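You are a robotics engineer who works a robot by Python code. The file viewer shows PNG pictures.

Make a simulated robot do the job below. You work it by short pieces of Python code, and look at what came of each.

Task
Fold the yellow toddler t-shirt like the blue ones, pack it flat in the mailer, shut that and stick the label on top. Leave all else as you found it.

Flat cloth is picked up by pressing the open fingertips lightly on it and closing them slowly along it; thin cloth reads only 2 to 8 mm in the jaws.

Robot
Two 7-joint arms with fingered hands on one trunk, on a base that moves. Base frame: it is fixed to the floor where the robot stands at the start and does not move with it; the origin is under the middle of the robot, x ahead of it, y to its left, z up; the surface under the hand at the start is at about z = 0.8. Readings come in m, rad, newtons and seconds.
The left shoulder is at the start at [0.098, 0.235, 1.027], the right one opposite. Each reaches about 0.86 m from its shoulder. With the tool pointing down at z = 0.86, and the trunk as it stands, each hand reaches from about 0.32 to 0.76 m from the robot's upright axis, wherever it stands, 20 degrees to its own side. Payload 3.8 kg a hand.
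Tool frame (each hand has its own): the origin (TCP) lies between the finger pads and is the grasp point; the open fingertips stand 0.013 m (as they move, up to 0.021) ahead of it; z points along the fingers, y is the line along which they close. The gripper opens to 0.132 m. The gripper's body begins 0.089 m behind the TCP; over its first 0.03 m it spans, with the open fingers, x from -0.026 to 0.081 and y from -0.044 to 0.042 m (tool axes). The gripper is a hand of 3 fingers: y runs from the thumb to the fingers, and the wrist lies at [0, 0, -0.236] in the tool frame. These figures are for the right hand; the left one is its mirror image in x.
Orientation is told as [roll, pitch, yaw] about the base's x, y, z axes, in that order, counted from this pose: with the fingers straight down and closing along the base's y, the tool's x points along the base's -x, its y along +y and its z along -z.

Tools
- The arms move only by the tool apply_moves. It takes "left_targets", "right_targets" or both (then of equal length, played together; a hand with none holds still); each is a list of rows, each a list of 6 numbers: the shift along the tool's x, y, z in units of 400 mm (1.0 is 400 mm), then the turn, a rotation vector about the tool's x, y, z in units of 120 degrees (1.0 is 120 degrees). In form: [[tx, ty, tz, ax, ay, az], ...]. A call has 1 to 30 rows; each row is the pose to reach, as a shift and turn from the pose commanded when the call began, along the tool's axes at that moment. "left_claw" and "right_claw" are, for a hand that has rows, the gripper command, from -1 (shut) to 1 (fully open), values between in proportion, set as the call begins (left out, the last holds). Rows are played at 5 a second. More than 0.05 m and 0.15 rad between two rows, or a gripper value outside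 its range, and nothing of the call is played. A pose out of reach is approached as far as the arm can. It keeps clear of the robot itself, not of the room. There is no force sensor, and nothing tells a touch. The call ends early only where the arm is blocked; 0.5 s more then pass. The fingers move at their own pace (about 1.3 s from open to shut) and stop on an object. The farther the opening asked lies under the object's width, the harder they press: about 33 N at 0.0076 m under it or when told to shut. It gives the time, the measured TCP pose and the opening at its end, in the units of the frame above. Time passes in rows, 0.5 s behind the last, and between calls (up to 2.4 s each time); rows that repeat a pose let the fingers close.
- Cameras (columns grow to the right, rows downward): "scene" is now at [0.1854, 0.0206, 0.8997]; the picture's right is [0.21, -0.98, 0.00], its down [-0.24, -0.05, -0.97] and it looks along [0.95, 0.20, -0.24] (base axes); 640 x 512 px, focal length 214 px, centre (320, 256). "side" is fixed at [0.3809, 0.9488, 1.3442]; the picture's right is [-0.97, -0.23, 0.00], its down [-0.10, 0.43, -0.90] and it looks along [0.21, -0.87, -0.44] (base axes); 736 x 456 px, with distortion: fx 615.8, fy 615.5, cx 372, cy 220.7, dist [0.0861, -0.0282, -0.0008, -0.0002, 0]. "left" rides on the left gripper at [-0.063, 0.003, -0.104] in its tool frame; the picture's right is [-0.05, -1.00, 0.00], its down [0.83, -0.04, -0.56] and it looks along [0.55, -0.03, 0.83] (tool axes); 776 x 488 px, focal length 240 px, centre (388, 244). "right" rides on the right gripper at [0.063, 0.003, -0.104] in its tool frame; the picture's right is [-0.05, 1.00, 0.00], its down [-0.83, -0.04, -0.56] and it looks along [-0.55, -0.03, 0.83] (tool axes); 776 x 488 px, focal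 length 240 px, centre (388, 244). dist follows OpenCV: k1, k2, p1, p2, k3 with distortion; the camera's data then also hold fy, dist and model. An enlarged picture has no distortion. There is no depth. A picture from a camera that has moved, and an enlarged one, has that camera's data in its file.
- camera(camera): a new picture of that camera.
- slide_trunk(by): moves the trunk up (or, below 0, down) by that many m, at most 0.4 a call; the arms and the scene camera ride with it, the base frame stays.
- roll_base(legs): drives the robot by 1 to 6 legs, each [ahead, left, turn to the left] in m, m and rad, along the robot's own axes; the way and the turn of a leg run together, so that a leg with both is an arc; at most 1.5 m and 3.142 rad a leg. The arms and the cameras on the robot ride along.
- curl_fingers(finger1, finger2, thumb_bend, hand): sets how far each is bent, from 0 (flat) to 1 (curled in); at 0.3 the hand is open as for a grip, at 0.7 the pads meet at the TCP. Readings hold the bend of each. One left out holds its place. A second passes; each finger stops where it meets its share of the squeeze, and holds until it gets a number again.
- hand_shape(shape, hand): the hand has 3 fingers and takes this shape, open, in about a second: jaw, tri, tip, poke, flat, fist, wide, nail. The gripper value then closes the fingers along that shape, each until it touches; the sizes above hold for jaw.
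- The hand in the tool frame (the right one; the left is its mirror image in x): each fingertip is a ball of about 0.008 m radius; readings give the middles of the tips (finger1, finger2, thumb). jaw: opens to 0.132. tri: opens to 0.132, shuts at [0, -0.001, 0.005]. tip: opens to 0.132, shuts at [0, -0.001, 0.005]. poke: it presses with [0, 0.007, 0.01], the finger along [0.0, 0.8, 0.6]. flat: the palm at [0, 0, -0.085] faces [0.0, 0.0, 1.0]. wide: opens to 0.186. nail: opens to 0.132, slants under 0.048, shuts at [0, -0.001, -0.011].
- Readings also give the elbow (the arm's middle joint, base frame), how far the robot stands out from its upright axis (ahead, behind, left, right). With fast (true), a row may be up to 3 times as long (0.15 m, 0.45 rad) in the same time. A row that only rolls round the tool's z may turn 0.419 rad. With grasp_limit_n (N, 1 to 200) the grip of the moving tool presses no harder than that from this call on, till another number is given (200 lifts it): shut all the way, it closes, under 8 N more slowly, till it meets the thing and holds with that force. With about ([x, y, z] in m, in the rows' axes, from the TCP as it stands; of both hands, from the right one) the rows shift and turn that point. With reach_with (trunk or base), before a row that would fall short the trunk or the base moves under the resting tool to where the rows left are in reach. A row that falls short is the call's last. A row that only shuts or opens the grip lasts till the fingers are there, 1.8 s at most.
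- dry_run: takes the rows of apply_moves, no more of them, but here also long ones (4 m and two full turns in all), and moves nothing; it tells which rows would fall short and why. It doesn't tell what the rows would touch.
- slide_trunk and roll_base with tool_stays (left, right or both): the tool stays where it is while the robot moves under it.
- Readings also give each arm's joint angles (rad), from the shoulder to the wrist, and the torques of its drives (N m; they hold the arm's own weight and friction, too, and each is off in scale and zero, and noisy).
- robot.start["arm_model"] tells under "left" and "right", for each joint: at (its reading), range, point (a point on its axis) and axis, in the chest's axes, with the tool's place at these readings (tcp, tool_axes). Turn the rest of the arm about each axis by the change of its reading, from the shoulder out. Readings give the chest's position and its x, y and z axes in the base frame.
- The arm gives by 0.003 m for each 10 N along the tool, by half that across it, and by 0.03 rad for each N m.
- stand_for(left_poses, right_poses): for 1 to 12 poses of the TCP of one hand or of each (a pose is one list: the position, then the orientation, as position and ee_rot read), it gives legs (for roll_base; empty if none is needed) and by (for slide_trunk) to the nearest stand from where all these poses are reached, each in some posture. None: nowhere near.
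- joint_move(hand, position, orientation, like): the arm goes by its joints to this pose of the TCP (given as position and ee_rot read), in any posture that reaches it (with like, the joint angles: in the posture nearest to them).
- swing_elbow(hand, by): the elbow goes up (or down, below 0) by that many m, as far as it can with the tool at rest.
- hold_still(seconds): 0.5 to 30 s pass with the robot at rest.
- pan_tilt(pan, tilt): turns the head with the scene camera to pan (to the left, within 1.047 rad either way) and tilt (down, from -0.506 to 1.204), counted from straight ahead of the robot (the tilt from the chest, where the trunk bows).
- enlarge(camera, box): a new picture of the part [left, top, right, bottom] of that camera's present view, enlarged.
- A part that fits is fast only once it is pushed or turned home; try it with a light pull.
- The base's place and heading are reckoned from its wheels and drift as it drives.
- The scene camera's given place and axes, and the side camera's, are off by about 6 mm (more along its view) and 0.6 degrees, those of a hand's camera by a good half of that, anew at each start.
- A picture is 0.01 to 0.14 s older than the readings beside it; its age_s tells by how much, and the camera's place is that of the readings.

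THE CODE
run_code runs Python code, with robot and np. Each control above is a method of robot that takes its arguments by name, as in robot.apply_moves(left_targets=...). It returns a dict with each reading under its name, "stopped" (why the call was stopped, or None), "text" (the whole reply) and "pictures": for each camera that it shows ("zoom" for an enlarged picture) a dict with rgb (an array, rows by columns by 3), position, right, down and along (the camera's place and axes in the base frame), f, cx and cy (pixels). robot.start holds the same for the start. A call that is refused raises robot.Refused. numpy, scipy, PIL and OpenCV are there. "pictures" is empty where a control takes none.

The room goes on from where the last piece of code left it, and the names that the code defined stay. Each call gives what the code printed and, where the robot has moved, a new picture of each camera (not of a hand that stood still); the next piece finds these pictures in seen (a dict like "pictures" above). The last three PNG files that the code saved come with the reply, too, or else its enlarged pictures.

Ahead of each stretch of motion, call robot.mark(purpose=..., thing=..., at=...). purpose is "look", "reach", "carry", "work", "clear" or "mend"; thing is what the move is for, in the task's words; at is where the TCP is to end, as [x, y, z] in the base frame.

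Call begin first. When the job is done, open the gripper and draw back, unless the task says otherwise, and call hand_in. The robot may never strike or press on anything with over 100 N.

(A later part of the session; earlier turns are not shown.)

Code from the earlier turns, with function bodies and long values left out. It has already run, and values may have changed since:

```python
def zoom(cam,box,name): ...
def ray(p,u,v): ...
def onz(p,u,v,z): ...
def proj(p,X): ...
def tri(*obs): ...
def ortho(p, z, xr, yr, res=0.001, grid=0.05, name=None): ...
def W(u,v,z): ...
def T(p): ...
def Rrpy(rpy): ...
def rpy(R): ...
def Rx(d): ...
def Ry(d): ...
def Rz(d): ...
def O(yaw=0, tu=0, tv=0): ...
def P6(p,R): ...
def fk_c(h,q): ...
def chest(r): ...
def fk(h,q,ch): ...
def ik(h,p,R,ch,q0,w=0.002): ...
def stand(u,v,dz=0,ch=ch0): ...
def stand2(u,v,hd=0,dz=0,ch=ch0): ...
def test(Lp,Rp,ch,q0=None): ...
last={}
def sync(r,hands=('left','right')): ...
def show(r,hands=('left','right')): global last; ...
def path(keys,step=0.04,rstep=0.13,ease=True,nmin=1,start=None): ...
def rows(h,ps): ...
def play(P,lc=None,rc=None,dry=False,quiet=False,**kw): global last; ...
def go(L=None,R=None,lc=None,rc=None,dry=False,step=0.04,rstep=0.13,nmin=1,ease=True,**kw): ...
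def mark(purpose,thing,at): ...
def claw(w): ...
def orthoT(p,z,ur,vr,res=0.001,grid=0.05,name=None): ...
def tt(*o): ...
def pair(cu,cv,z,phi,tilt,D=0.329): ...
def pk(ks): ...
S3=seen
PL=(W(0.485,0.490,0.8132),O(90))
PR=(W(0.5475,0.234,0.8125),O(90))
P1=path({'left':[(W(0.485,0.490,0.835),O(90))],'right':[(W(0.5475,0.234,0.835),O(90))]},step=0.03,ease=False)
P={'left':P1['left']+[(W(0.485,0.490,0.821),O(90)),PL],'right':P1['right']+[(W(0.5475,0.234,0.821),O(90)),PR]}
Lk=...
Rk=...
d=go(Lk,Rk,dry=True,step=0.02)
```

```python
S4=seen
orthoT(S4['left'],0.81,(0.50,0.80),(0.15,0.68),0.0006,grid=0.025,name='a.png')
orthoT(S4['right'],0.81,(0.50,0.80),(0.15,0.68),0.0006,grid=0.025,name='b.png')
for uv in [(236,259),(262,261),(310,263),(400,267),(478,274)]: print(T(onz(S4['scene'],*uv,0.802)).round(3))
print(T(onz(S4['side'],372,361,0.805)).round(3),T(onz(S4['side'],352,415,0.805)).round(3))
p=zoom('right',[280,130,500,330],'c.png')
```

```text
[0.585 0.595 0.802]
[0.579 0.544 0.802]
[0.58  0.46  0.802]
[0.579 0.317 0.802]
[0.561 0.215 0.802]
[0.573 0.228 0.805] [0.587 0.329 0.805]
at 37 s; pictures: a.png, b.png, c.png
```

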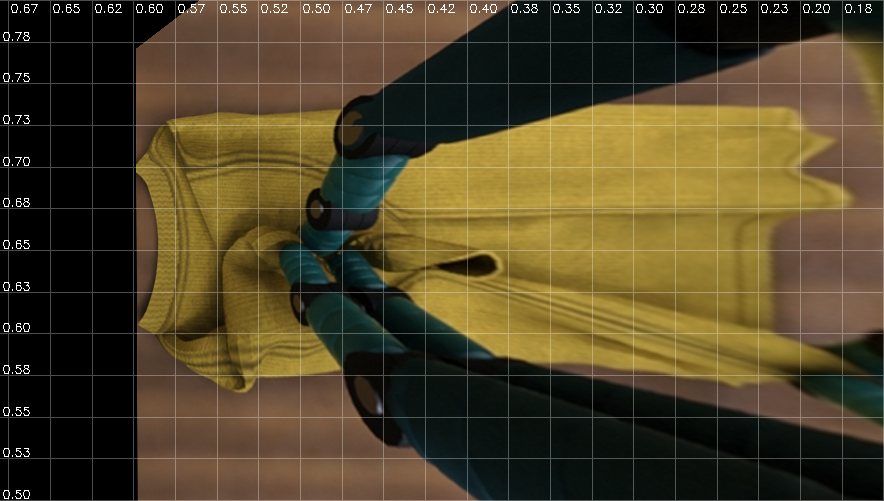

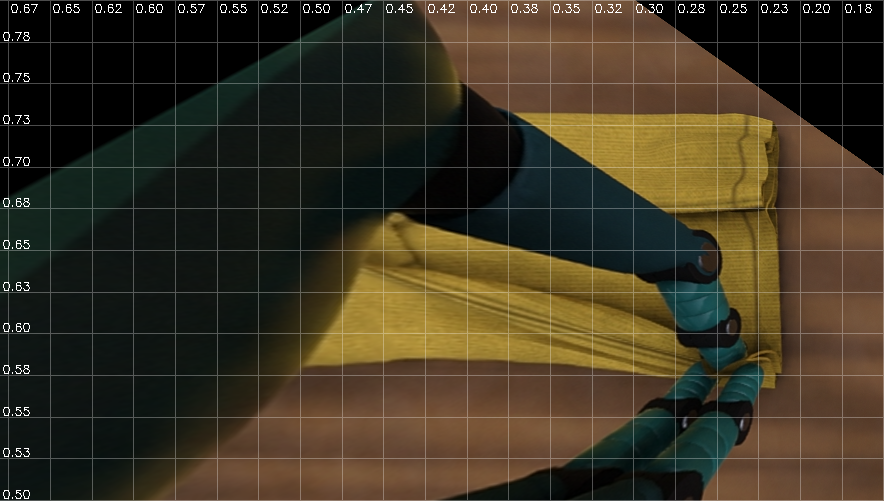

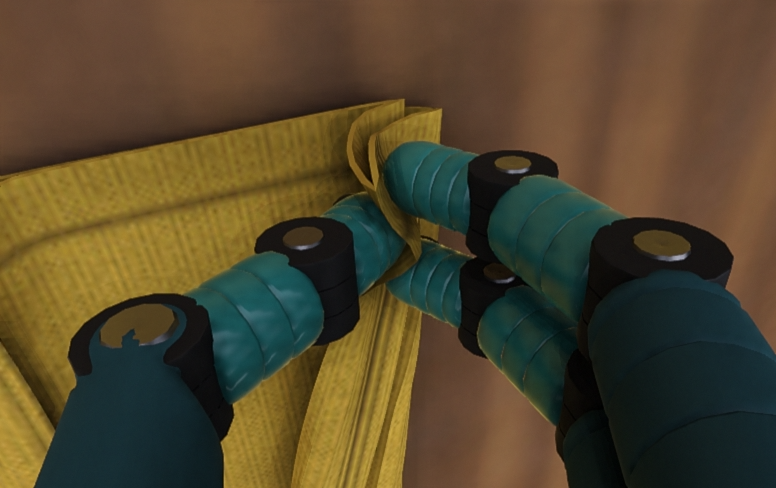

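```python
def onv(p,a,b,v):
    o,d=ray(p,a,b);o=T(o);d=T(d);return (o+d*(v-o[1])/d[1]).round(3)
print([onv(S4['side'],*uv,0.39) for uv in [(697,240),(686,400),(695,330),(700,450)]])
print([onv(S3['right'],*uv,0.37) for uv in [(630,290),(632,250),(650,230),(680,185),(720,152),(770,125),(650,350),(587,255),(618,165)]])
Lh=[P6(W(0.712,0.24,0.82),O(0)),P6(W(0.712,0.40,0.97),O(0)),P6(W(0.712,0.58,0.85),O(0,0,-10))]
Rh=[P6(W(0.592,0.24,0.82),O(0)),P6(W(0.592,0.40,0.97),O(0)),P6(W(0.592,0.58,0.85),O(0,0,-10))]
print(robot.stand_for(left_poses=Lh,right_poses=Rh)['text'])
Lq=[(np.array(p[:3]),Rrpy(p[3:])) for p in Lh];Rq=[(np.array(p[:3]),Rrpy(p[3:])) for p in Rh]
for u in (0.12,0.14): test(Lq,Rq,stand2(u,0.39,5),last)
```

```text
[array([0.278, 0.39 , 1.092]), array([0.251, 0.39 , 0.918]), array([0.26, 0.39, 1.  ]), array([0.226, 0.39 , 0.856])]
[array([0.268, 0.37 , 0.834]), array([0.208, 0.37 , 0.763]), array([0.143, 0.37 , 0.716]), array([-0.058,  0.37 ,  0.554]), array([-0.369,  0.37 ,  0.342]), array([-0.886,  0.37 ,  0.035]), array([0.308, 0.37 , 0.904]), array([0.27, 0.37, 0.77]), array([-0.05 ,  0.37 ,  0.408])]
legs: [[0.225, -0.075, 0.0], [0.0, 0.0, 0.262]]
by: 0.1
left [0.71 0.24 0.82] [ 2.25  0.13 -1.43  0.55 -1.42  1.57 -0.62] 0.0 0.0 [0.51 0.46 1.05]
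left [0.71 0.4  0.97] [ 2.37  0.71 -1.34  1.12 -1.31  1.78 -0.55] 0.0 0.0 [0.54 0.63 1.14]
left [0.71 0.58 0.85] [ 2.02  1.26 -1.33  1.55 -1.3   1.45 -0.78] 0.0 0.0 [0.48 0.81 1.08]
right [0.59 0.24 0.82] [ 2.04  1.11 -1.34  1.95  1.68 -1.52 -0.32] 0.0 0.0 [ 0.47 -0.03  1.07]
right [0.59 0.4  0.97] [ 2.4   0.67 -1.25  1.53  1.9  -1.74 -0.19] 0.0 0.0 [0.51 0.12 1.15]
right [0.59 0.58 0.85] [ 2.41 -0.12 -1.43  0.62  1.76 -1.73 -0.38] 0.0 0.0 [0.46 0.35 1.08]
left [0.71 0.24 0.82] [ 2.24  0.21 -1.41  0.77 -1.44  1.56 -0.49] 0.0 0.0 [0.55 0.49 1.06]
left [0.71 0.4  0.97] [ 2.36  0.74 -1.31  1.24 -1.31  1.78 -0.47] 0.0 0.0 [0.56 0.65 1.14]
left [0.71 0.58 0.85] [ 2.    1.3  -1.31  1.65 -1.31  1.45 -0.73] 0.0 0.0 [0.49 0.83 1.08]
right [0.59 0.24 0.82] [ 2.04  1.14 -1.33  2.03  1.68 -1.51 -0.27] 0.0 0.0 [ 0.49 -0.04  1.07]
right [0.59 0.4  0.97] [ 2.4   0.69 -1.24  1.61  1.92 -1.73 -0.13] 0.0 0.0 [0.53 0.11 1.15]
right [0.59 0.58 0.85] [ 2.41 -0.07 -1.43  0.78  1.78 -1.71 -0.27] 0.0 0.0 [0.48 0.34 1.08]
at 40 s; pictures: scene, side
```

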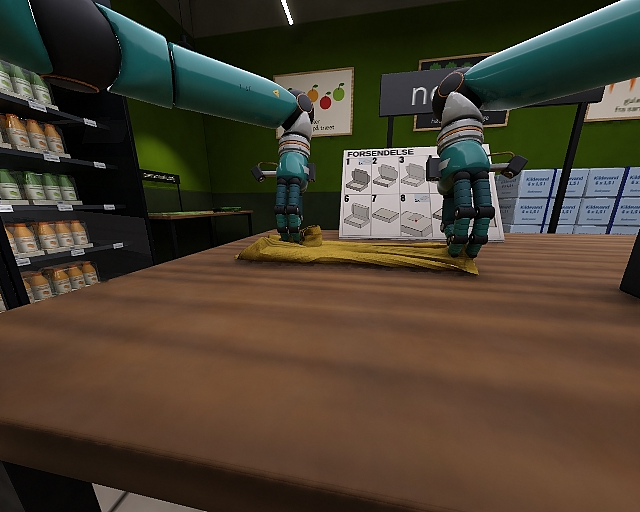

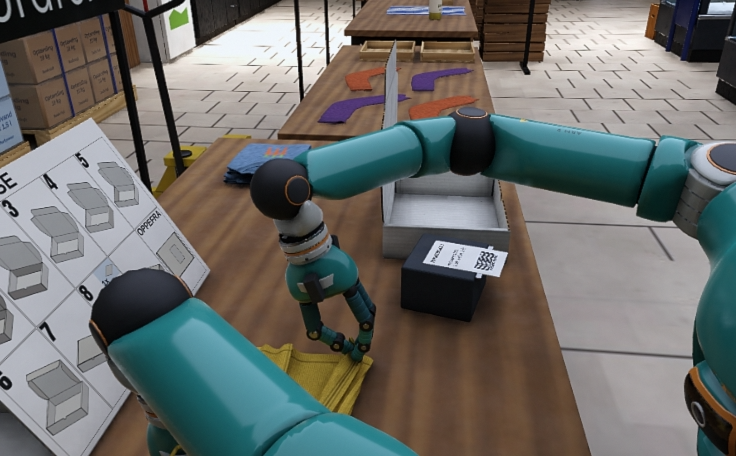

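```python
a1=(W(0.688,0.507,0.838),O(90,-12)); b1=(W(0.622,0.234,0.829),O(90,-16))
P1=path({'left':[a1],'right':[b1]},step=0.009,ease=False)
st={'left':a1,'right':b1}
P2=path({'left':[(W(0.692,0.505,0.87),O(88,-8)),(W(0.675,0.46,0.92),O(55,0)),(W(0.645,0.37,0.93),O(0))],
         'right':[(W(0.624,0.233,0.86),O(88,-10)),(W(0.585,0.228,0.915),O(55,0)),(W(0.52,0.235,0.93),O(0))]},step=0.035,start=st)
P={h:P1[h]+P2[h] for h in P1}
d=play(P,dry=True)
mark('clear','yellow t-shirt',W(0.645,0.37,0.93))
if 'every row is in reach' in d['text']: r=play(P,lc=claw(0.032),rc=claw(0.032))
```

```text
18 rows: every row is in reach
left fingertips at the last pose, as now bent (base frame): [[0.601, 0.461, 0.924], [0.577, 0.459, 0.924], [0.591, 0.448, 0.925]]
right fingertips at the last pose, as now bent (base frame): [[0.471, 0.307, 0.925], [0.495, 0.309, 0.925], [0.484, 0.296, 0.926]]
t 46.5 stopped None base [0.007, 0.3845, 0.086] chest [0.0553, 0.3877, 1.0255]
left uvz [0.6452 0.3718 0.9291] err [ 0.0002  0.0018 -0.0009] rerr [ 0.003 -0.004  0.002] w 0.0325 bend [0.6, 0.6, 0.6]
   tips tool [[-0.0119, 0.0238, 0.0054], [0.0119, 0.0233, 0.0054], [-0.0002, -0.0249, 0.0043]] 
   tips uvz [[0.6571, 0.3956, 0.9238], [0.6333, 0.3951, 0.9237], [0.6455, 0.3469, 0.9247]] 
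   q [2.29, 0.675, -1.307, 1.178, -1.384, 1.733, -0.489] tau [18.19, 3.33, 5.78, -0.77, 0.07, -0.08, 0.07] elbow [0.48 0.62 1.11]
right uvz [0.5214 0.235  0.9307] err [0.0014 0.     0.0007] rerr [ 0.001 -0.004  0.001] w 0.0331 bend [0.6, 0.6, 0.6]
   tips tool [[0.0127, 0.0245, 0.0048], [-0.0119, 0.0241, 0.0053], [-0.0005, -0.0248, 0.0037]] 
   tips uvz [[0.5087, 0.2595, 0.9259], [0.5333, 0.2591, 0.9255], [0.522, 0.2102, 0.927]] 
   q [2.325, 1.145, -1.37, 1.894, 1.923, -1.621, -0.349] tau [11.86, 2.86, 5.5, -0.78, -0.16, 0.09, -0.11] elbow [ 0.39 -0.04  1.14]
at 46 s; pictures: scene, right, left, side
```

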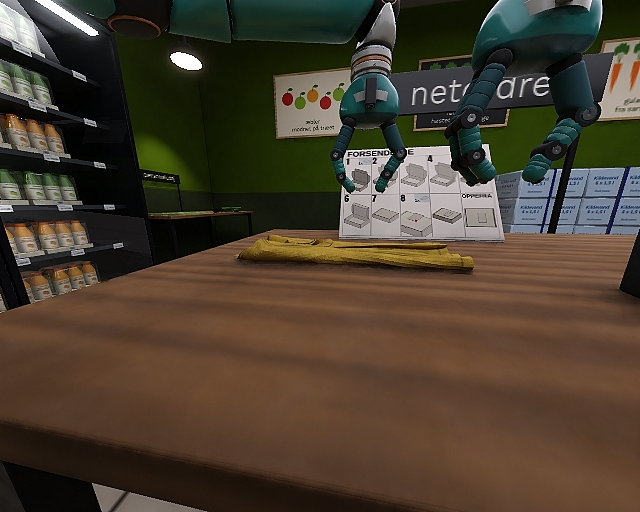

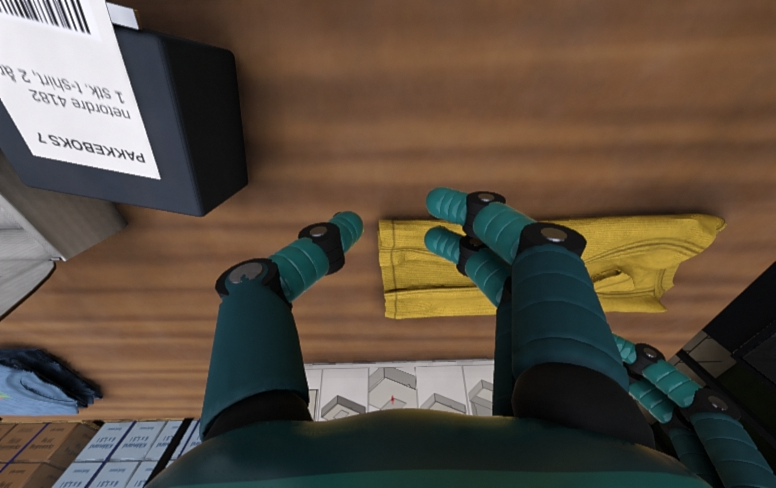

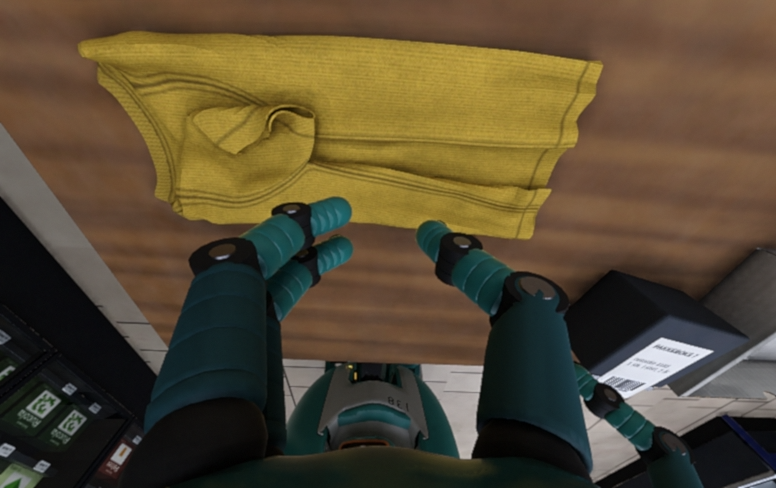

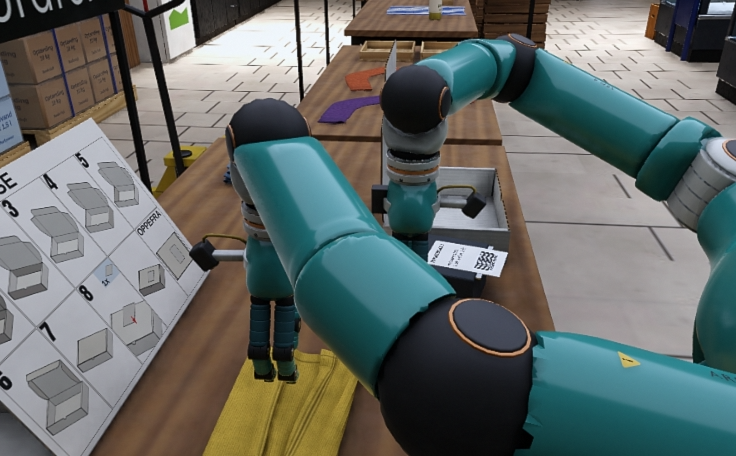

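```python
S5=seen
pk_=zoom('left',[60,0,640,290],'c.png')
orthoT(pk_,0.812,(0.52,0.79),(0.17,0.65),0.0005,grid=0.025,name='a.png')
p=zoom('scene',[225,200,485,300],'b.png')
```

```text
at 46 s; pictures: c.png, a.png, b.png
```

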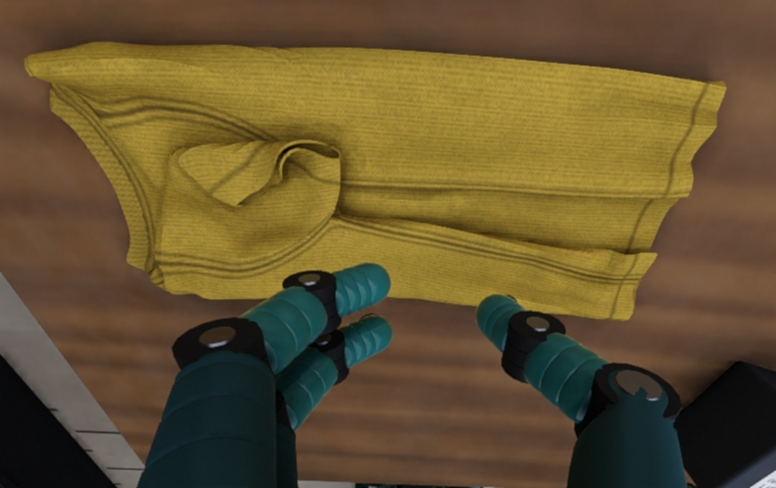

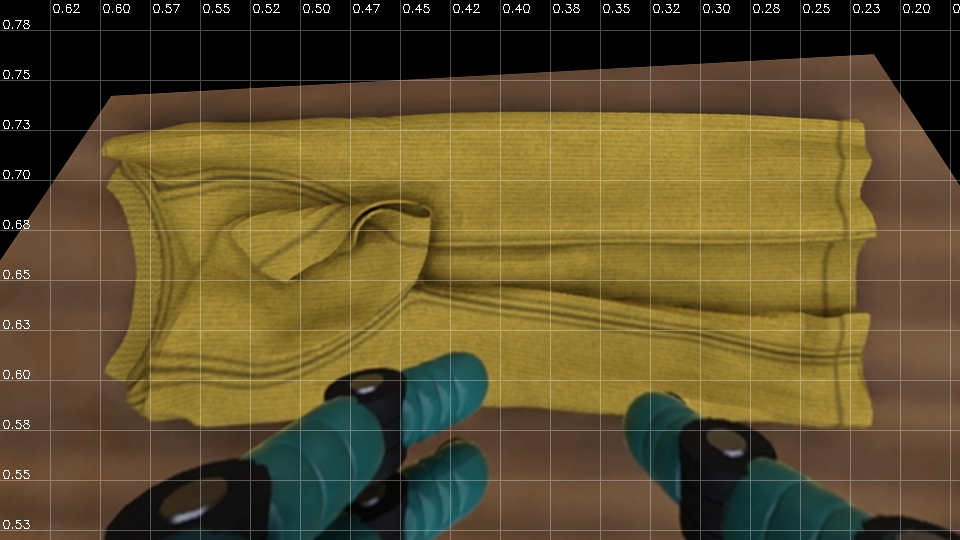

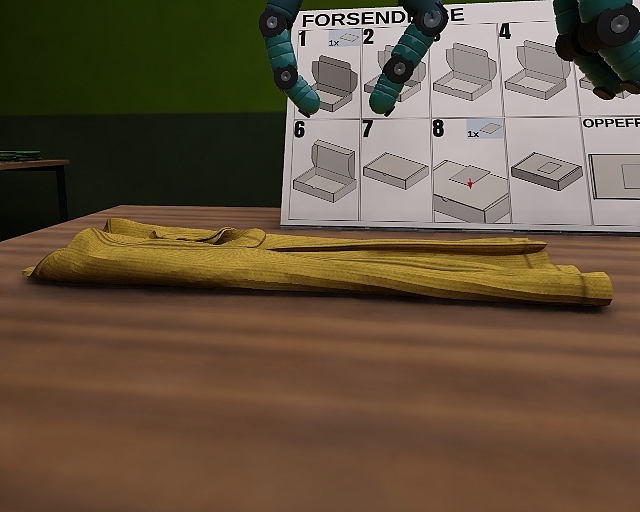

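```python
pr1=zoom('right',[570,200,740,325],'a.png')
pr2=zoom('right',[350,200,530,330],'b.png')
ps1=zoom('scene',[260,222,340,272],'c.png')
```

```text
at 46 s; pictures: a.png, b.png, c.png
```

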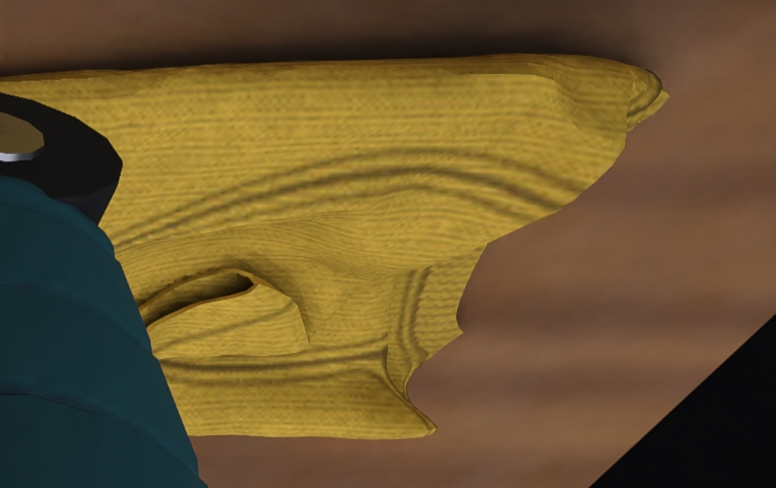

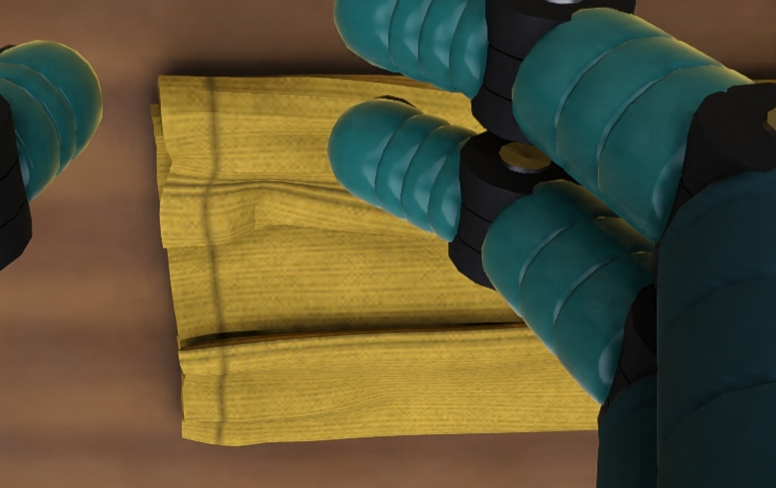

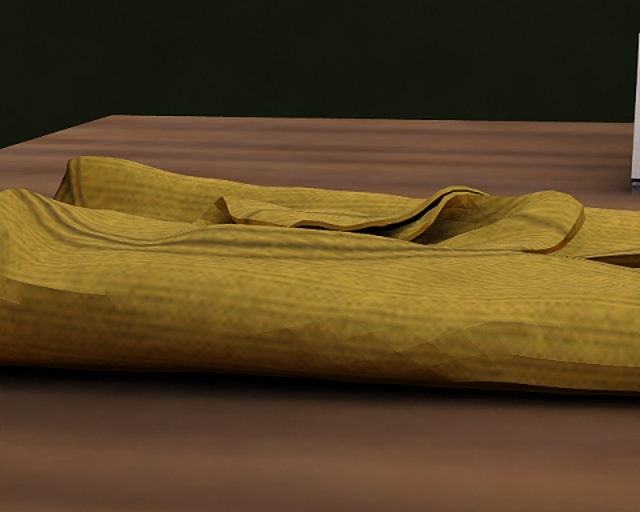

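```python
print('tip',tt((pk_,238,205),(pr1,235,268)),tt((pk_,238,205),(pr1,235,268),(ps1,303,221)))
print('crease end',tt((pk_,172,155),(pr1,305,345)))
print('curl',tt((pk_,340,155),(ps1,584,208)),tt((pk_,295,143),(ps1,460,188)))
print('far shoulder',tt((pk_,27,67),(pr1,436,428)))
print('neck near',tt((pk_,127,263),(pr1,668,97)),'neck far',tt((pk_,51,107),(pr1,462,333)))
print('hem near',tt((pk_,632,319),(pr2,160,76)),'hem far',tt((pk_,726,85),(pr2,183,436)),'flap far edge',tt((pk_,692,195),(pr2,180,350)),'flap near edge',tt((pk_,657,253),(pr2,162,247)))
```

```text
tip (array([0.6525, 0.5001, 0.8165]), [0.0022, 0.0022]) (array([0.6522, 0.4986, 0.8199]), [0.0016, 0.0037, 0.0023])
crease end (array([0.6797, 0.5275, 0.823 ]), [0.0011, 0.0011])
curl (array([0.6845, 0.4321, 0.8216]), [0.0002, 0.0002]) (array([0.6887, 0.4613, 0.8237]), [0.0048, 0.0048])
far shoulder (array([0.7157, 0.5825, 0.8273]), [0.0001, 0.0001])
neck near (array([0.6035, 0.5997, 0.8084]), [0.0015, 0.0015]) neck far (array([0.6984, 0.6049, 0.8025]), [0.0005, 0.0005])
hem near (array([0.578 , 0.2193, 0.8141]), [0.0052, 0.0052]) hem far (array([0.729 , 0.2203, 0.8114]), [0.0011, 0.0011]) flap far edge (array([0.6739, 0.2214, 0.8229]), [0.0027, 0.0027]) flap near edge (array([0.6346, 0.2193, 0.8154]), [0.0009, 0.0009])
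at 46 s; pictures: none, as the robot has not moved
```

```python
mark('reach','yellow t-shirt',W(0.672,0.478,0.832))
r=robot.roll_base(legs=[[0.066,0.005,0.0]]); sync(r); show(r)
print('base uv',T([*r['robot x, y, heading'][:2],0]))
S6={k:robot.camera(camera=k)['pictures'][k] for k in('left','right')}
orthoT(S6['left'],0.815,(0.52,0.79),(0.17,0.65),0.0005,grid=0.025,name='a.png');
```

```text
t 48.0 stopped None base [0.0683, 0.3933, 0.087] chest [0.1215, 0.3983, 1.0246]
left uvz [0.7114 0.3724 0.93  ] err [0. 0. 0.] rerr [0. 0. 0.] w 0.0325 bend [0.6, 0.6, 0.6]
   tips tool [[-0.0119, 0.0238, 0.0054], [0.0119, 0.0233, 0.0054], [-0.0002, -0.0249, 0.0043]] 
   tips uvz [[0.7233, 0.3962, 0.9246], [0.6995, 0.3957, 0.9246], [0.7117, 0.3475, 0.9257]] 
   q [2.29, 0.672, -1.306, 1.171, -1.382, 1.733, -0.49] tau [18.63, 3.23, 5.26, -0.93, 0.0, 0.05, 0.08] elbow [0.55 0.61 1.11]
right uvz [0.5868 0.236  0.9297] err [0. 0. 0.] rerr [0. 0. 0.] w 0.0331 bend [0.6, 0.6, 0.6]
   tips tool [[0.0127, 0.0245, 0.0048], [-0.0119, 0.0241, 0.0053], [-0.0005, -0.0248, 0.0037]] 
   tips uvz [[0.574, 0.2604, 0.9249], [0.5986, 0.2601, 0.9244], [0.5874, 0.2112, 0.926]] 
   q [2.325, 1.143, -1.37, 1.892, 1.925, -1.623, -0.353] tau [12.26, 3.55, 5.42, -0.37, -0.23, 0.14, -0.08] elbow [ 0.46 -0.03  1.14]
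base uv [0.12104501 0.38039175 0.        ]
at 48 s; pictures: scene, right, left, side, a.png
```

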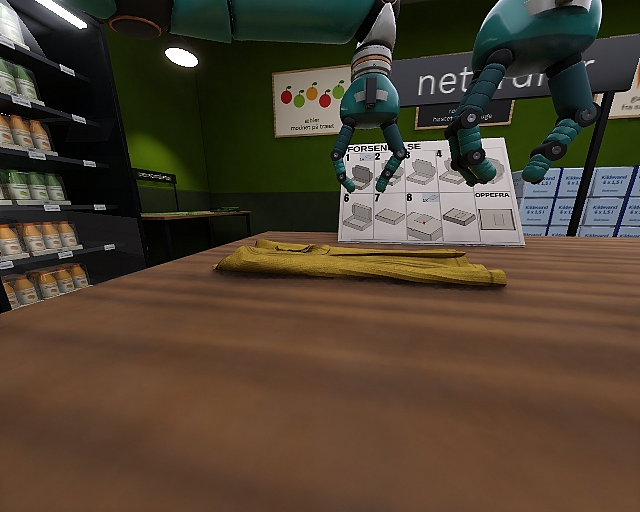

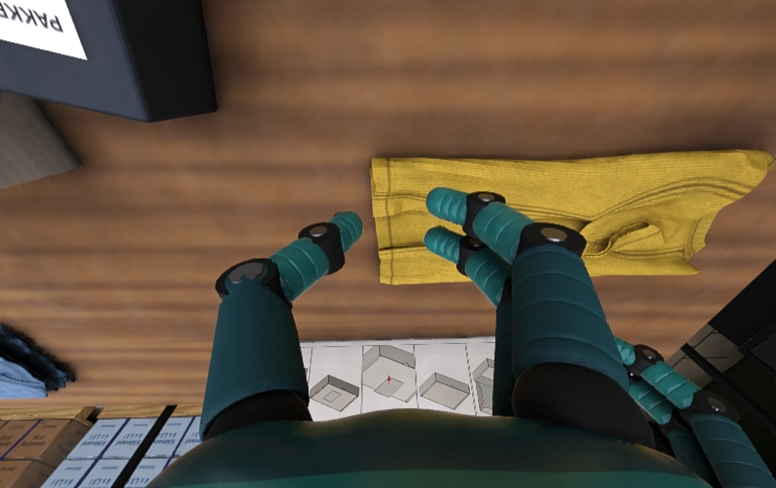

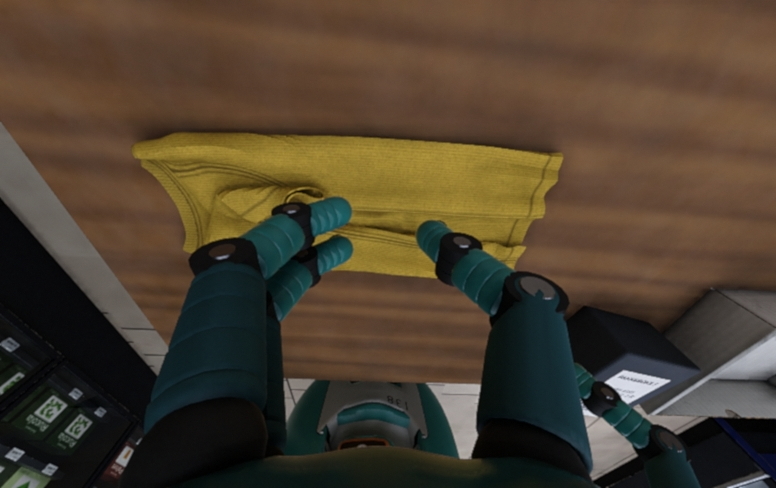

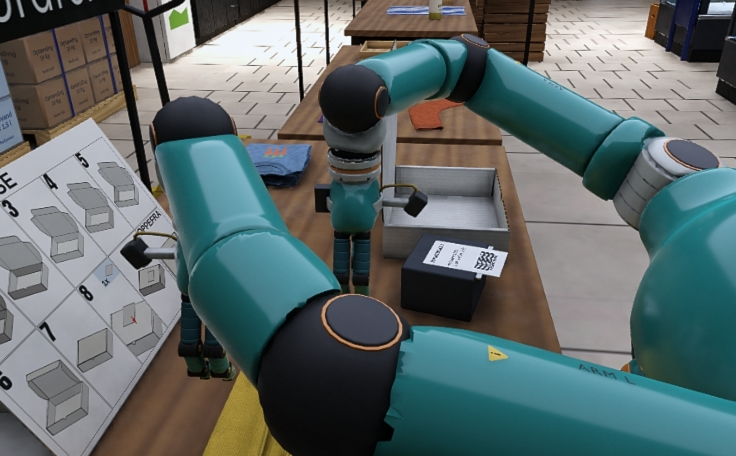

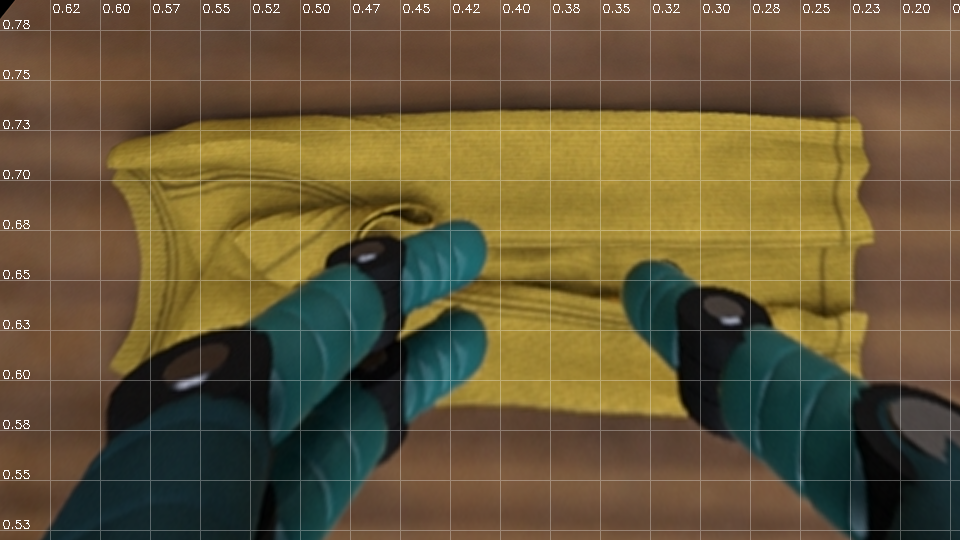

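```python
mark('work','yellow t-shirt',W(0.73,0.478,0.831))
Q=O(0,12)
P1=path({'left':[(W(0.675,0.46,0.875),O(0,10)),(W(0.670,0.478,0.845),Q)]},step=0.035,ease=False)
P=P1['left']+[(W(0.670,0.478,0.8325),Q)]+[(W(u,0.478,0.8305),Q) for u in (0.677,0.689,0.701,0.713,0.725)]+[(W(0.734,0.477,0.838),Q),(W(0.735,0.47,0.862),O(0,10)),(W(0.73,0.45,0.888),O(0,7)),(W(0.722,0.42,0.90),O(0,4))]
d=play({'left':P},dry=True)
if 'every row is in reach' in d['text']: r=play({'left':P})
p=zoom('scene',[200,215,400,315],'b.png')
```

```text
15 rows: every row is in reach
left fingertips at the last pose, as now bent (base frame): [[0.667, 0.54, 0.895], [0.644, 0.537, 0.893], [0.662, 0.49, 0.895]]
t 51.4 stopped None base [0.0685, 0.3933, 0.087] chest [0.1213, 0.3979, 1.0265]
left uvz [0.7218 0.4213 0.9017] err [-0.0002  0.0013  0.0017] rerr [0.001 0.004 0.004] w 0.0325 bend [0.6, 0.6, 0.6]
   tips tool [[-0.0119, 0.0238, 0.0054], [0.0119, 0.0233, 0.0054], [-0.0002, -0.0249, 0.0043]] 
   tips uvz [[0.7339, 0.4452, 0.8971], [0.7102, 0.4446, 0.8956], [0.7223, 0.3965, 0.8974]] 
   q [2.206, 0.822, -1.304, 1.36, -1.457, 1.658, -0.482] tau [17.44, 2.5, 5.79, -0.55, -0.14, -0.12, 0.02] elbow [0.54 0.67 1.1 ]
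at 51 s; pictures: scene, left, side, b.png
```

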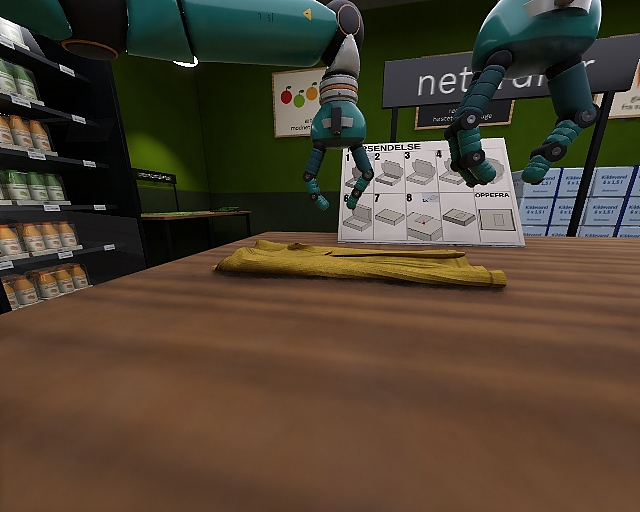

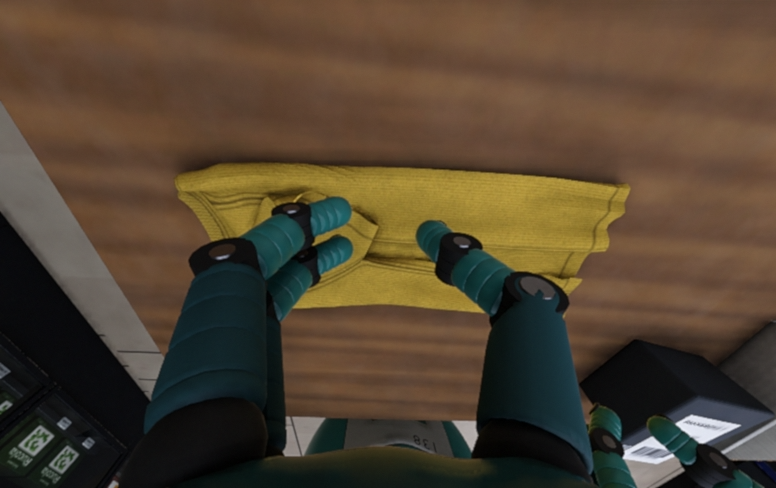

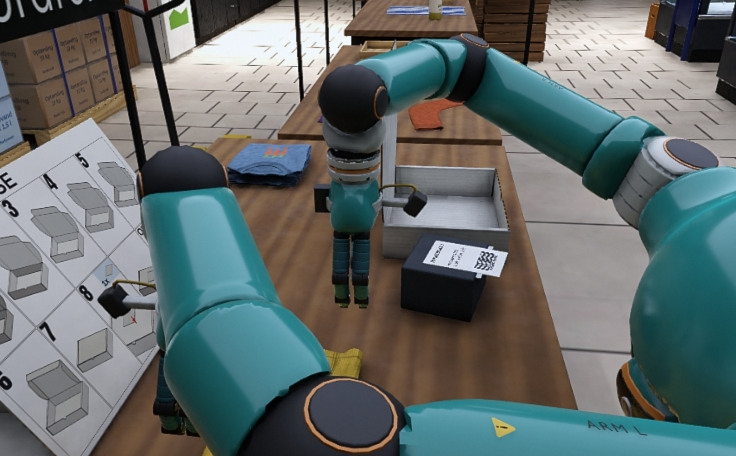

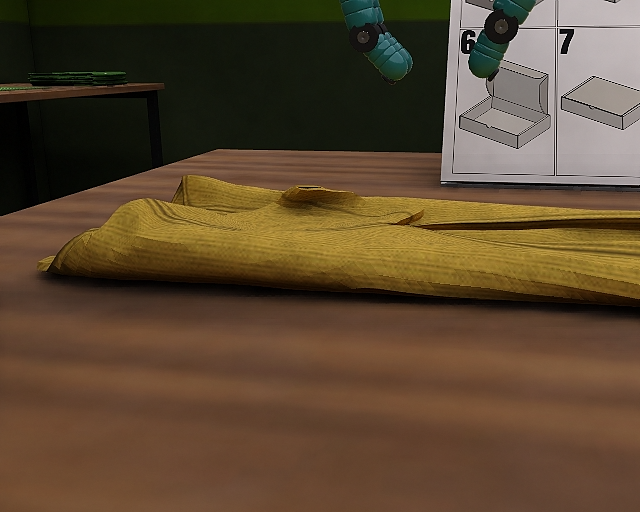

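```python
QL=O(0,-3,3);QR=O(0,11,3)
Lk=[(W(0.708,0.27,0.88),O(0,-1,2)),(W(0.707,0.235,0.835),QL)]
Rk=[(W(0.598,0.236,0.88),O(0,8,2)),(W(0.603,0.235,0.835),QR)]
arc=[(0.247,0.816,3),(0.258,0.85,2),(0.30,0.903,0),(0.36,0.938,-3),(0.42,0.948,-6),(0.48,0.93,-9),(0.53,0.888,-12),(0.553,0.856,-15)]
La=[(W(0.708,v,z),O(0,-3,t)) for v,z,t in arc]; Ra=[(W(0.602,v,z),O(0,11,t)) for v,z,t in arc]
d=go(Lk+La,Rk+Ra,dry=True)
```

```text
17 rows: every row is in reach
left fingertips at the last pose, as now bent (base frame): [[0.634, 0.668, 0.844], [0.611, 0.665, 0.845], [0.63, 0.62, 0.858]]
right fingertips at the last pose, as now bent (base frame): [[0.509, 0.651, 0.844], [0.532, 0.654, 0.848], [0.525, 0.605, 0.859]]
at 51 s; pictures: scene, side
```

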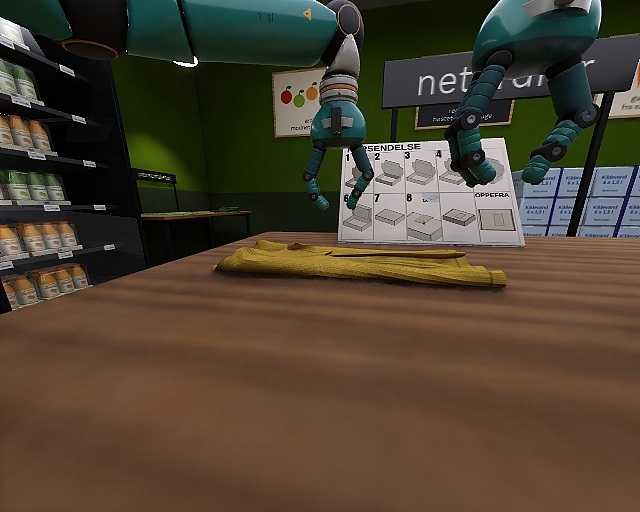

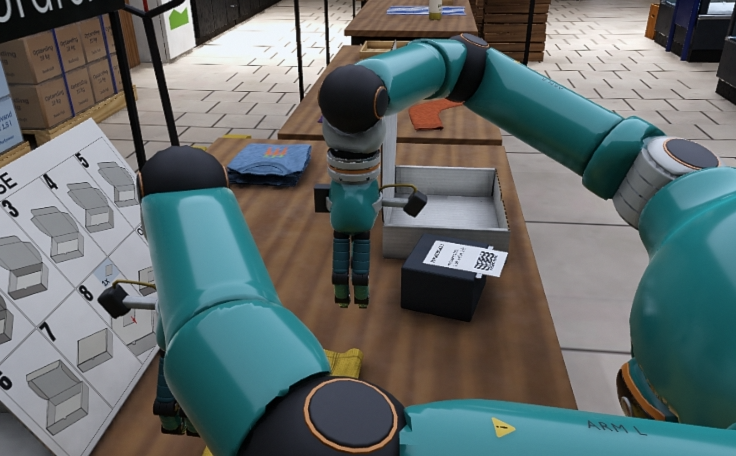

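```python
mark('reach','yellow t-shirt',W(0.707,0.235,0.815))
P=path({'left':Lk,'right':Rk},step=0.03,ease=False)
PL=(W(0.707,0.235,0.8142),QL); PR=(W(0.603,0.235,0.8152),QR)
P['left']+=[(W(0.707,0.235,0.823),QL),PL]; P['right']+=[(W(0.603,0.235,0.823),QR),PR]
r=play(P)
p=zoom('scene',[420,205,560,315],'b.png')
```

```text
t 53.9 stopped None base [0.0685, 0.3934, 0.087] chest [0.1206, 0.3984, 1.0245]
left uvz [0.708  0.2384 0.816 ] err [0.001  0.0034 0.0018] rerr [0.007 0.001 0.005] w 0.0334 bend [0.6, 0.6, 0.6]
   tips tool [[-0.0112, 0.0248, 0.0049], [0.0124, 0.0245, 0.0048], [-0.0002, -0.0249, 0.0043]] 
   tips uvz [[0.7189, 0.2635, 0.812], [0.6953, 0.2631, 0.8133], [0.708, 0.2138, 0.8102]] 
   q [2.253, 0.026, -1.374, 0.34, -1.478, 1.663, -0.723] tau [15.66, 2.19, 1.27, -0.21, 0.16, -0.49, -0.09] elbow [0.5  0.43 1.04]
right uvz [0.6032 0.2374 0.8172] err [0.0002 0.0024 0.002 ] rerr [ 0.004 -0.002 -0.002] w 0.0331 bend [0.61, 0.6, 0.6]
   tips tool [[0.0127, 0.0245, 0.0048], [-0.0119, 0.0241, 0.0053], [-0.0005, -0.0248, 0.0037]] 
   tips uvz [[0.5915, 0.2622, 0.8114], [0.6157, 0.2618, 0.8156], [0.6046, 0.2129, 0.8123]] 
   q [2.133, 1.183, -1.475, 2.105, 1.527, -1.314, -0.209] tau [10.13, 3.46, 4.42, 0.62, -0.11, 0.14, -0.11] elbow [ 0.46 -0.05  1.09]
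at 54 s; pictures: scene, right, left, side, b.png
```

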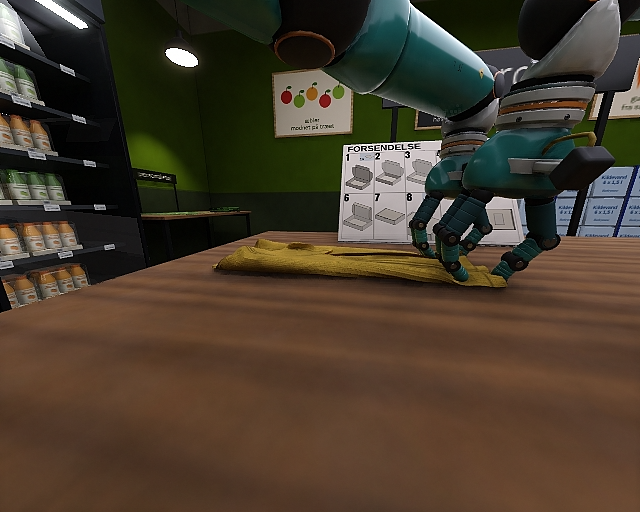

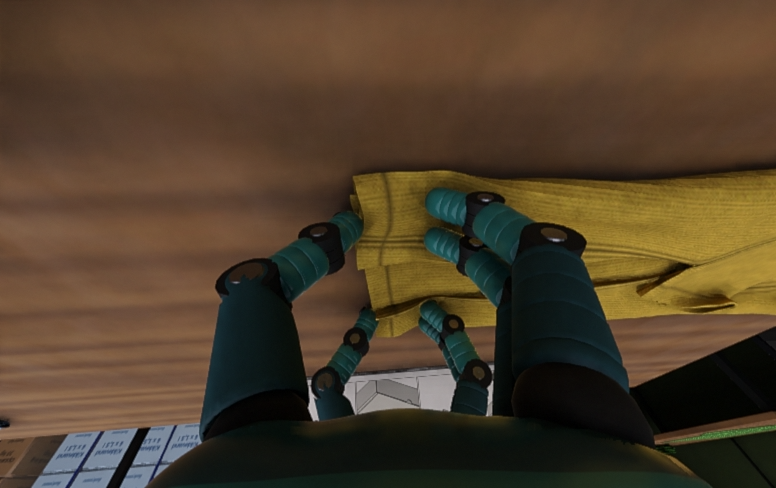

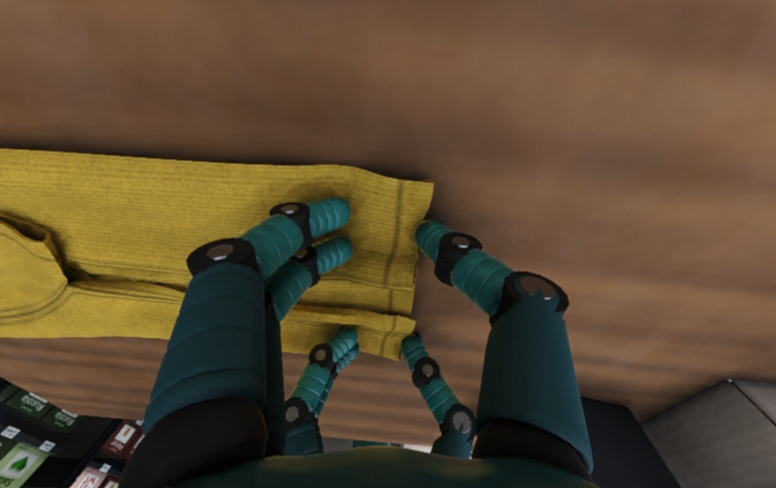

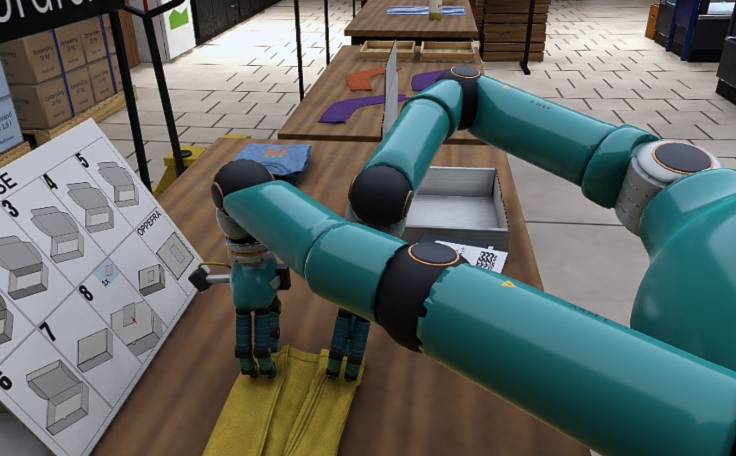

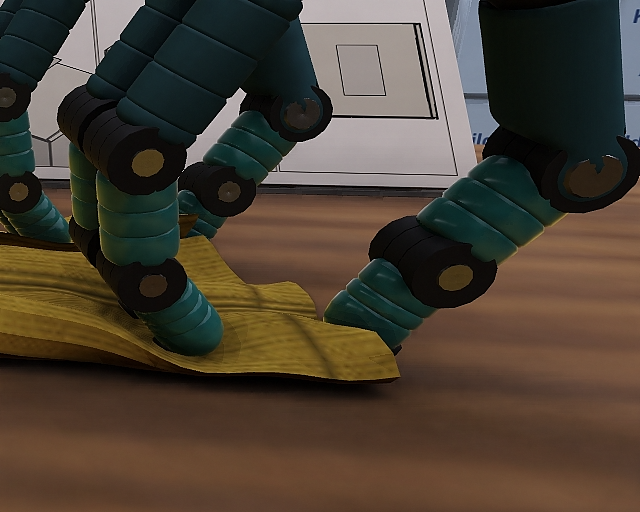

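```python
mark('work','yellow t-shirt',W(0.708,0.553,0.856))
vs=[0.236,0.239,0.242,0.244,0.244,0.244]
r=play({'left':[(W(0.707,v,0.8142),QL) for v in vs],'right':[(W(0.603,v,0.8142),O(0,11,5)) for v in vs]},lc=-1,rc=-1,grasp_limit_n=7)
p=zoom('scene',[420,205,560,315],'b.png')
p=zoom('left',[290,130,510,380],'a.png')
```

```text
t 55.6 stopped None base [0.0685, 0.3934, 0.087] chest [0.1203, 0.3986, 1.0244]
left uvz [0.7076 0.2475 0.8175] err [0.0006 0.0035 0.0033] rerr [ 0.005 -0.005  0.006] w 0.0005 bend [0.67, 0.68, 0.7]
   tips tool [[-0.0121, 0.0132, 0.0057], [0.0119, 0.0103, 0.006], [0.0005, -0.0098, 0.0053]] 
   tips uvz [[0.7194, 0.261, 0.812], [0.6954, 0.258, 0.8127], [0.7069, 0.238, 0.8117]] 
   q [2.238, 0.11, -1.372, 0.494, -1.478, 1.658, -0.654] tau [14.38, 1.96, 1.73, 0.3, 0.38, -0.53, -0.04] elbow [0.52 0.45 1.05]
right uvz [0.6031 0.2461 0.818 ] err [0.0001 0.0021 0.0038] rerr [ 0.007 -0.003 -0.003] w 0.0001 bend [0.68, 0.7, 0.7]
   tips tool [[0.0122, 0.0127, 0.0045], [-0.0115, 0.0064, 0.0061], [0.0, -0.0118, 0.0052]] 
   tips uvz [[0.5918, 0.2592, 0.8124], [0.6155, 0.253, 0.8149], [0.6043, 0.2349, 0.8118]] 
   q [2.121, 1.182, -1.461, 2.105, 1.531, -1.286, -0.211] tau [8.27, 3.15, 2.64, 1.01, -0.25, -0.17, -0.1] elbow [ 0.46 -0.06  1.09]
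at 56 s; pictures: scene, right, left, side, b.png, a.png
```

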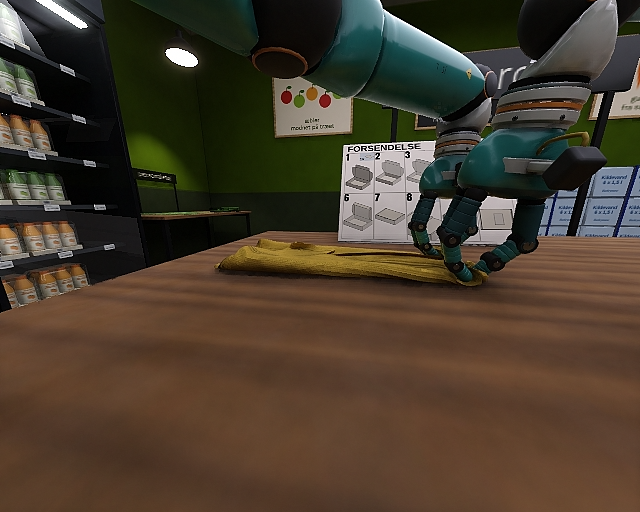

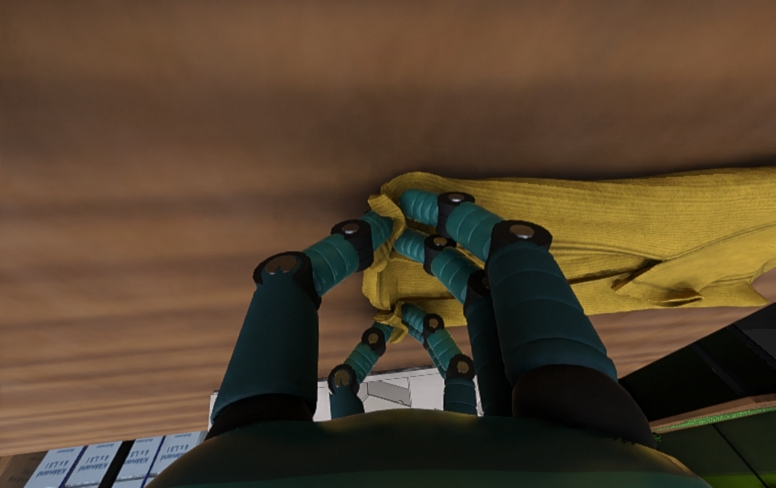

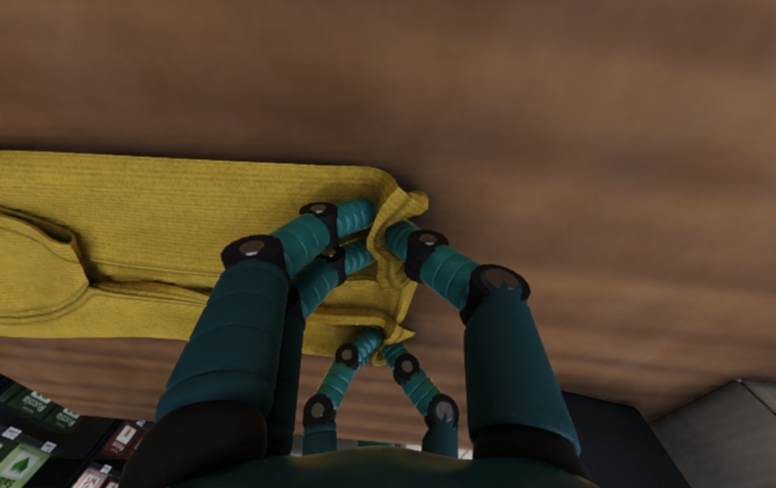

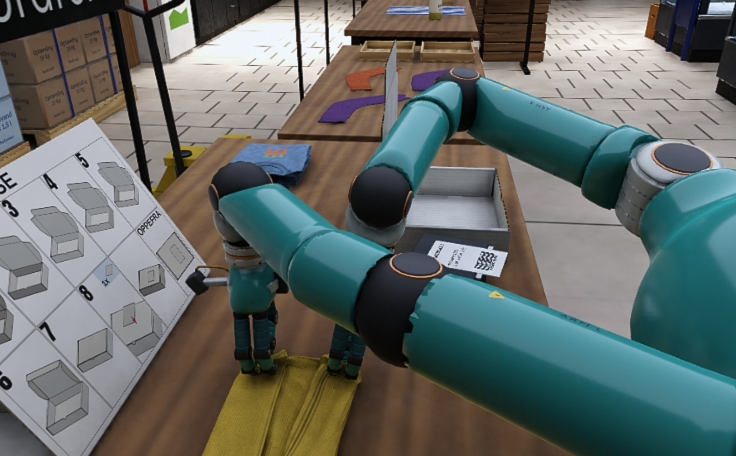

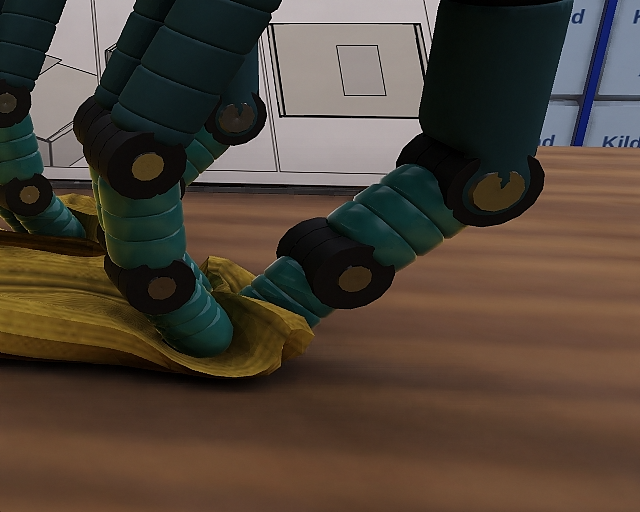

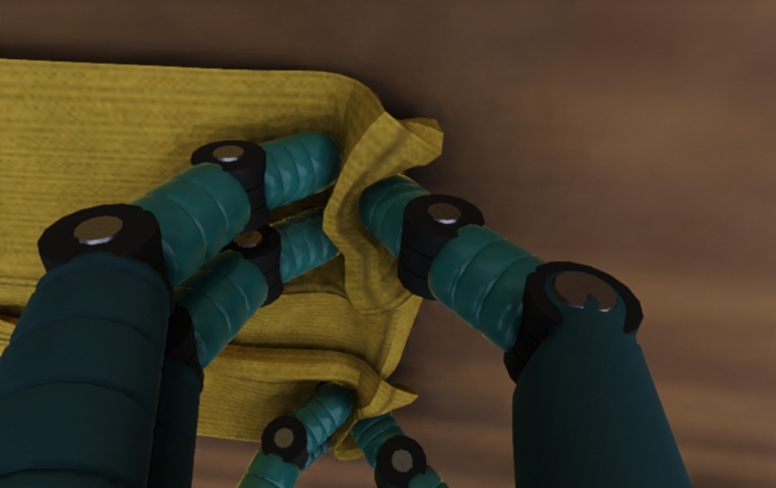

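```python
La=[(W(0.709,v,z),O(0,-3,t)) for v,z,t in arc[1:]]; Ra=[(W(0.601,v,z),O(0,11,t)) for v,z,t in arc[1:]]
r=go(La,Ra,step=0.022,lc=-1,rc=-1,grasp_limit_n=20)
p=zoom('scene',[190,185,410,315],'b.png')
```

```text
t 60.8 stopped None base [0.0685, 0.3933, 0.087] chest [0.1215, 0.3985, 1.0245]
left uvz [0.709  0.5552 0.8571] err [0.     0.0022 0.0011] rerr [0.002 0.004 0.002] w 0.0016 bend [0.69, 0.7, 0.7]
   tips tool [[-0.0124, 0.0109, 0.0041], [0.0122, 0.0092, 0.0045], [-0.0004, -0.0083, 0.0038]] 
   tips uvz [[0.721, 0.5647, 0.8497], [0.6964, 0.5629, 0.8511], [0.7093, 0.5462, 0.8555]] 
   q [1.906, 1.23, -1.147, 1.517, -1.279, 1.52, -0.77] tau [15.82, 3.34, 6.16, -0.4, 0.11, -0.14, 0.01] elbow [0.49 0.8  1.05]
right uvz [0.6027 0.5532 0.8561] err [0.0017 0.0002 0.0001] rerr [ 0.001 -0.005  0.   ] w 0.0001 bend [0.7, 0.71, 0.71]
   tips tool [[0.0123, 0.0074, 0.0034], [-0.0115, 0.0045, 0.0059], [-0.0004, -0.0089, 0.0038]] 
   tips uvz [[0.5916, 0.5595, 0.8486], [0.6153, 0.5561, 0.8516], [0.6033, 0.5436, 0.8548]] 
   q [2.471, -0.045, -1.531, 0.869, 1.703, -1.688, -0.194] tau [13.35, 7.75, 3.73, -0.97, -0.34, -0.17, -0.11] elbow [0.47 0.33 1.1 ]
at 61 s; pictures: scene, right, left, side, b.png
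```

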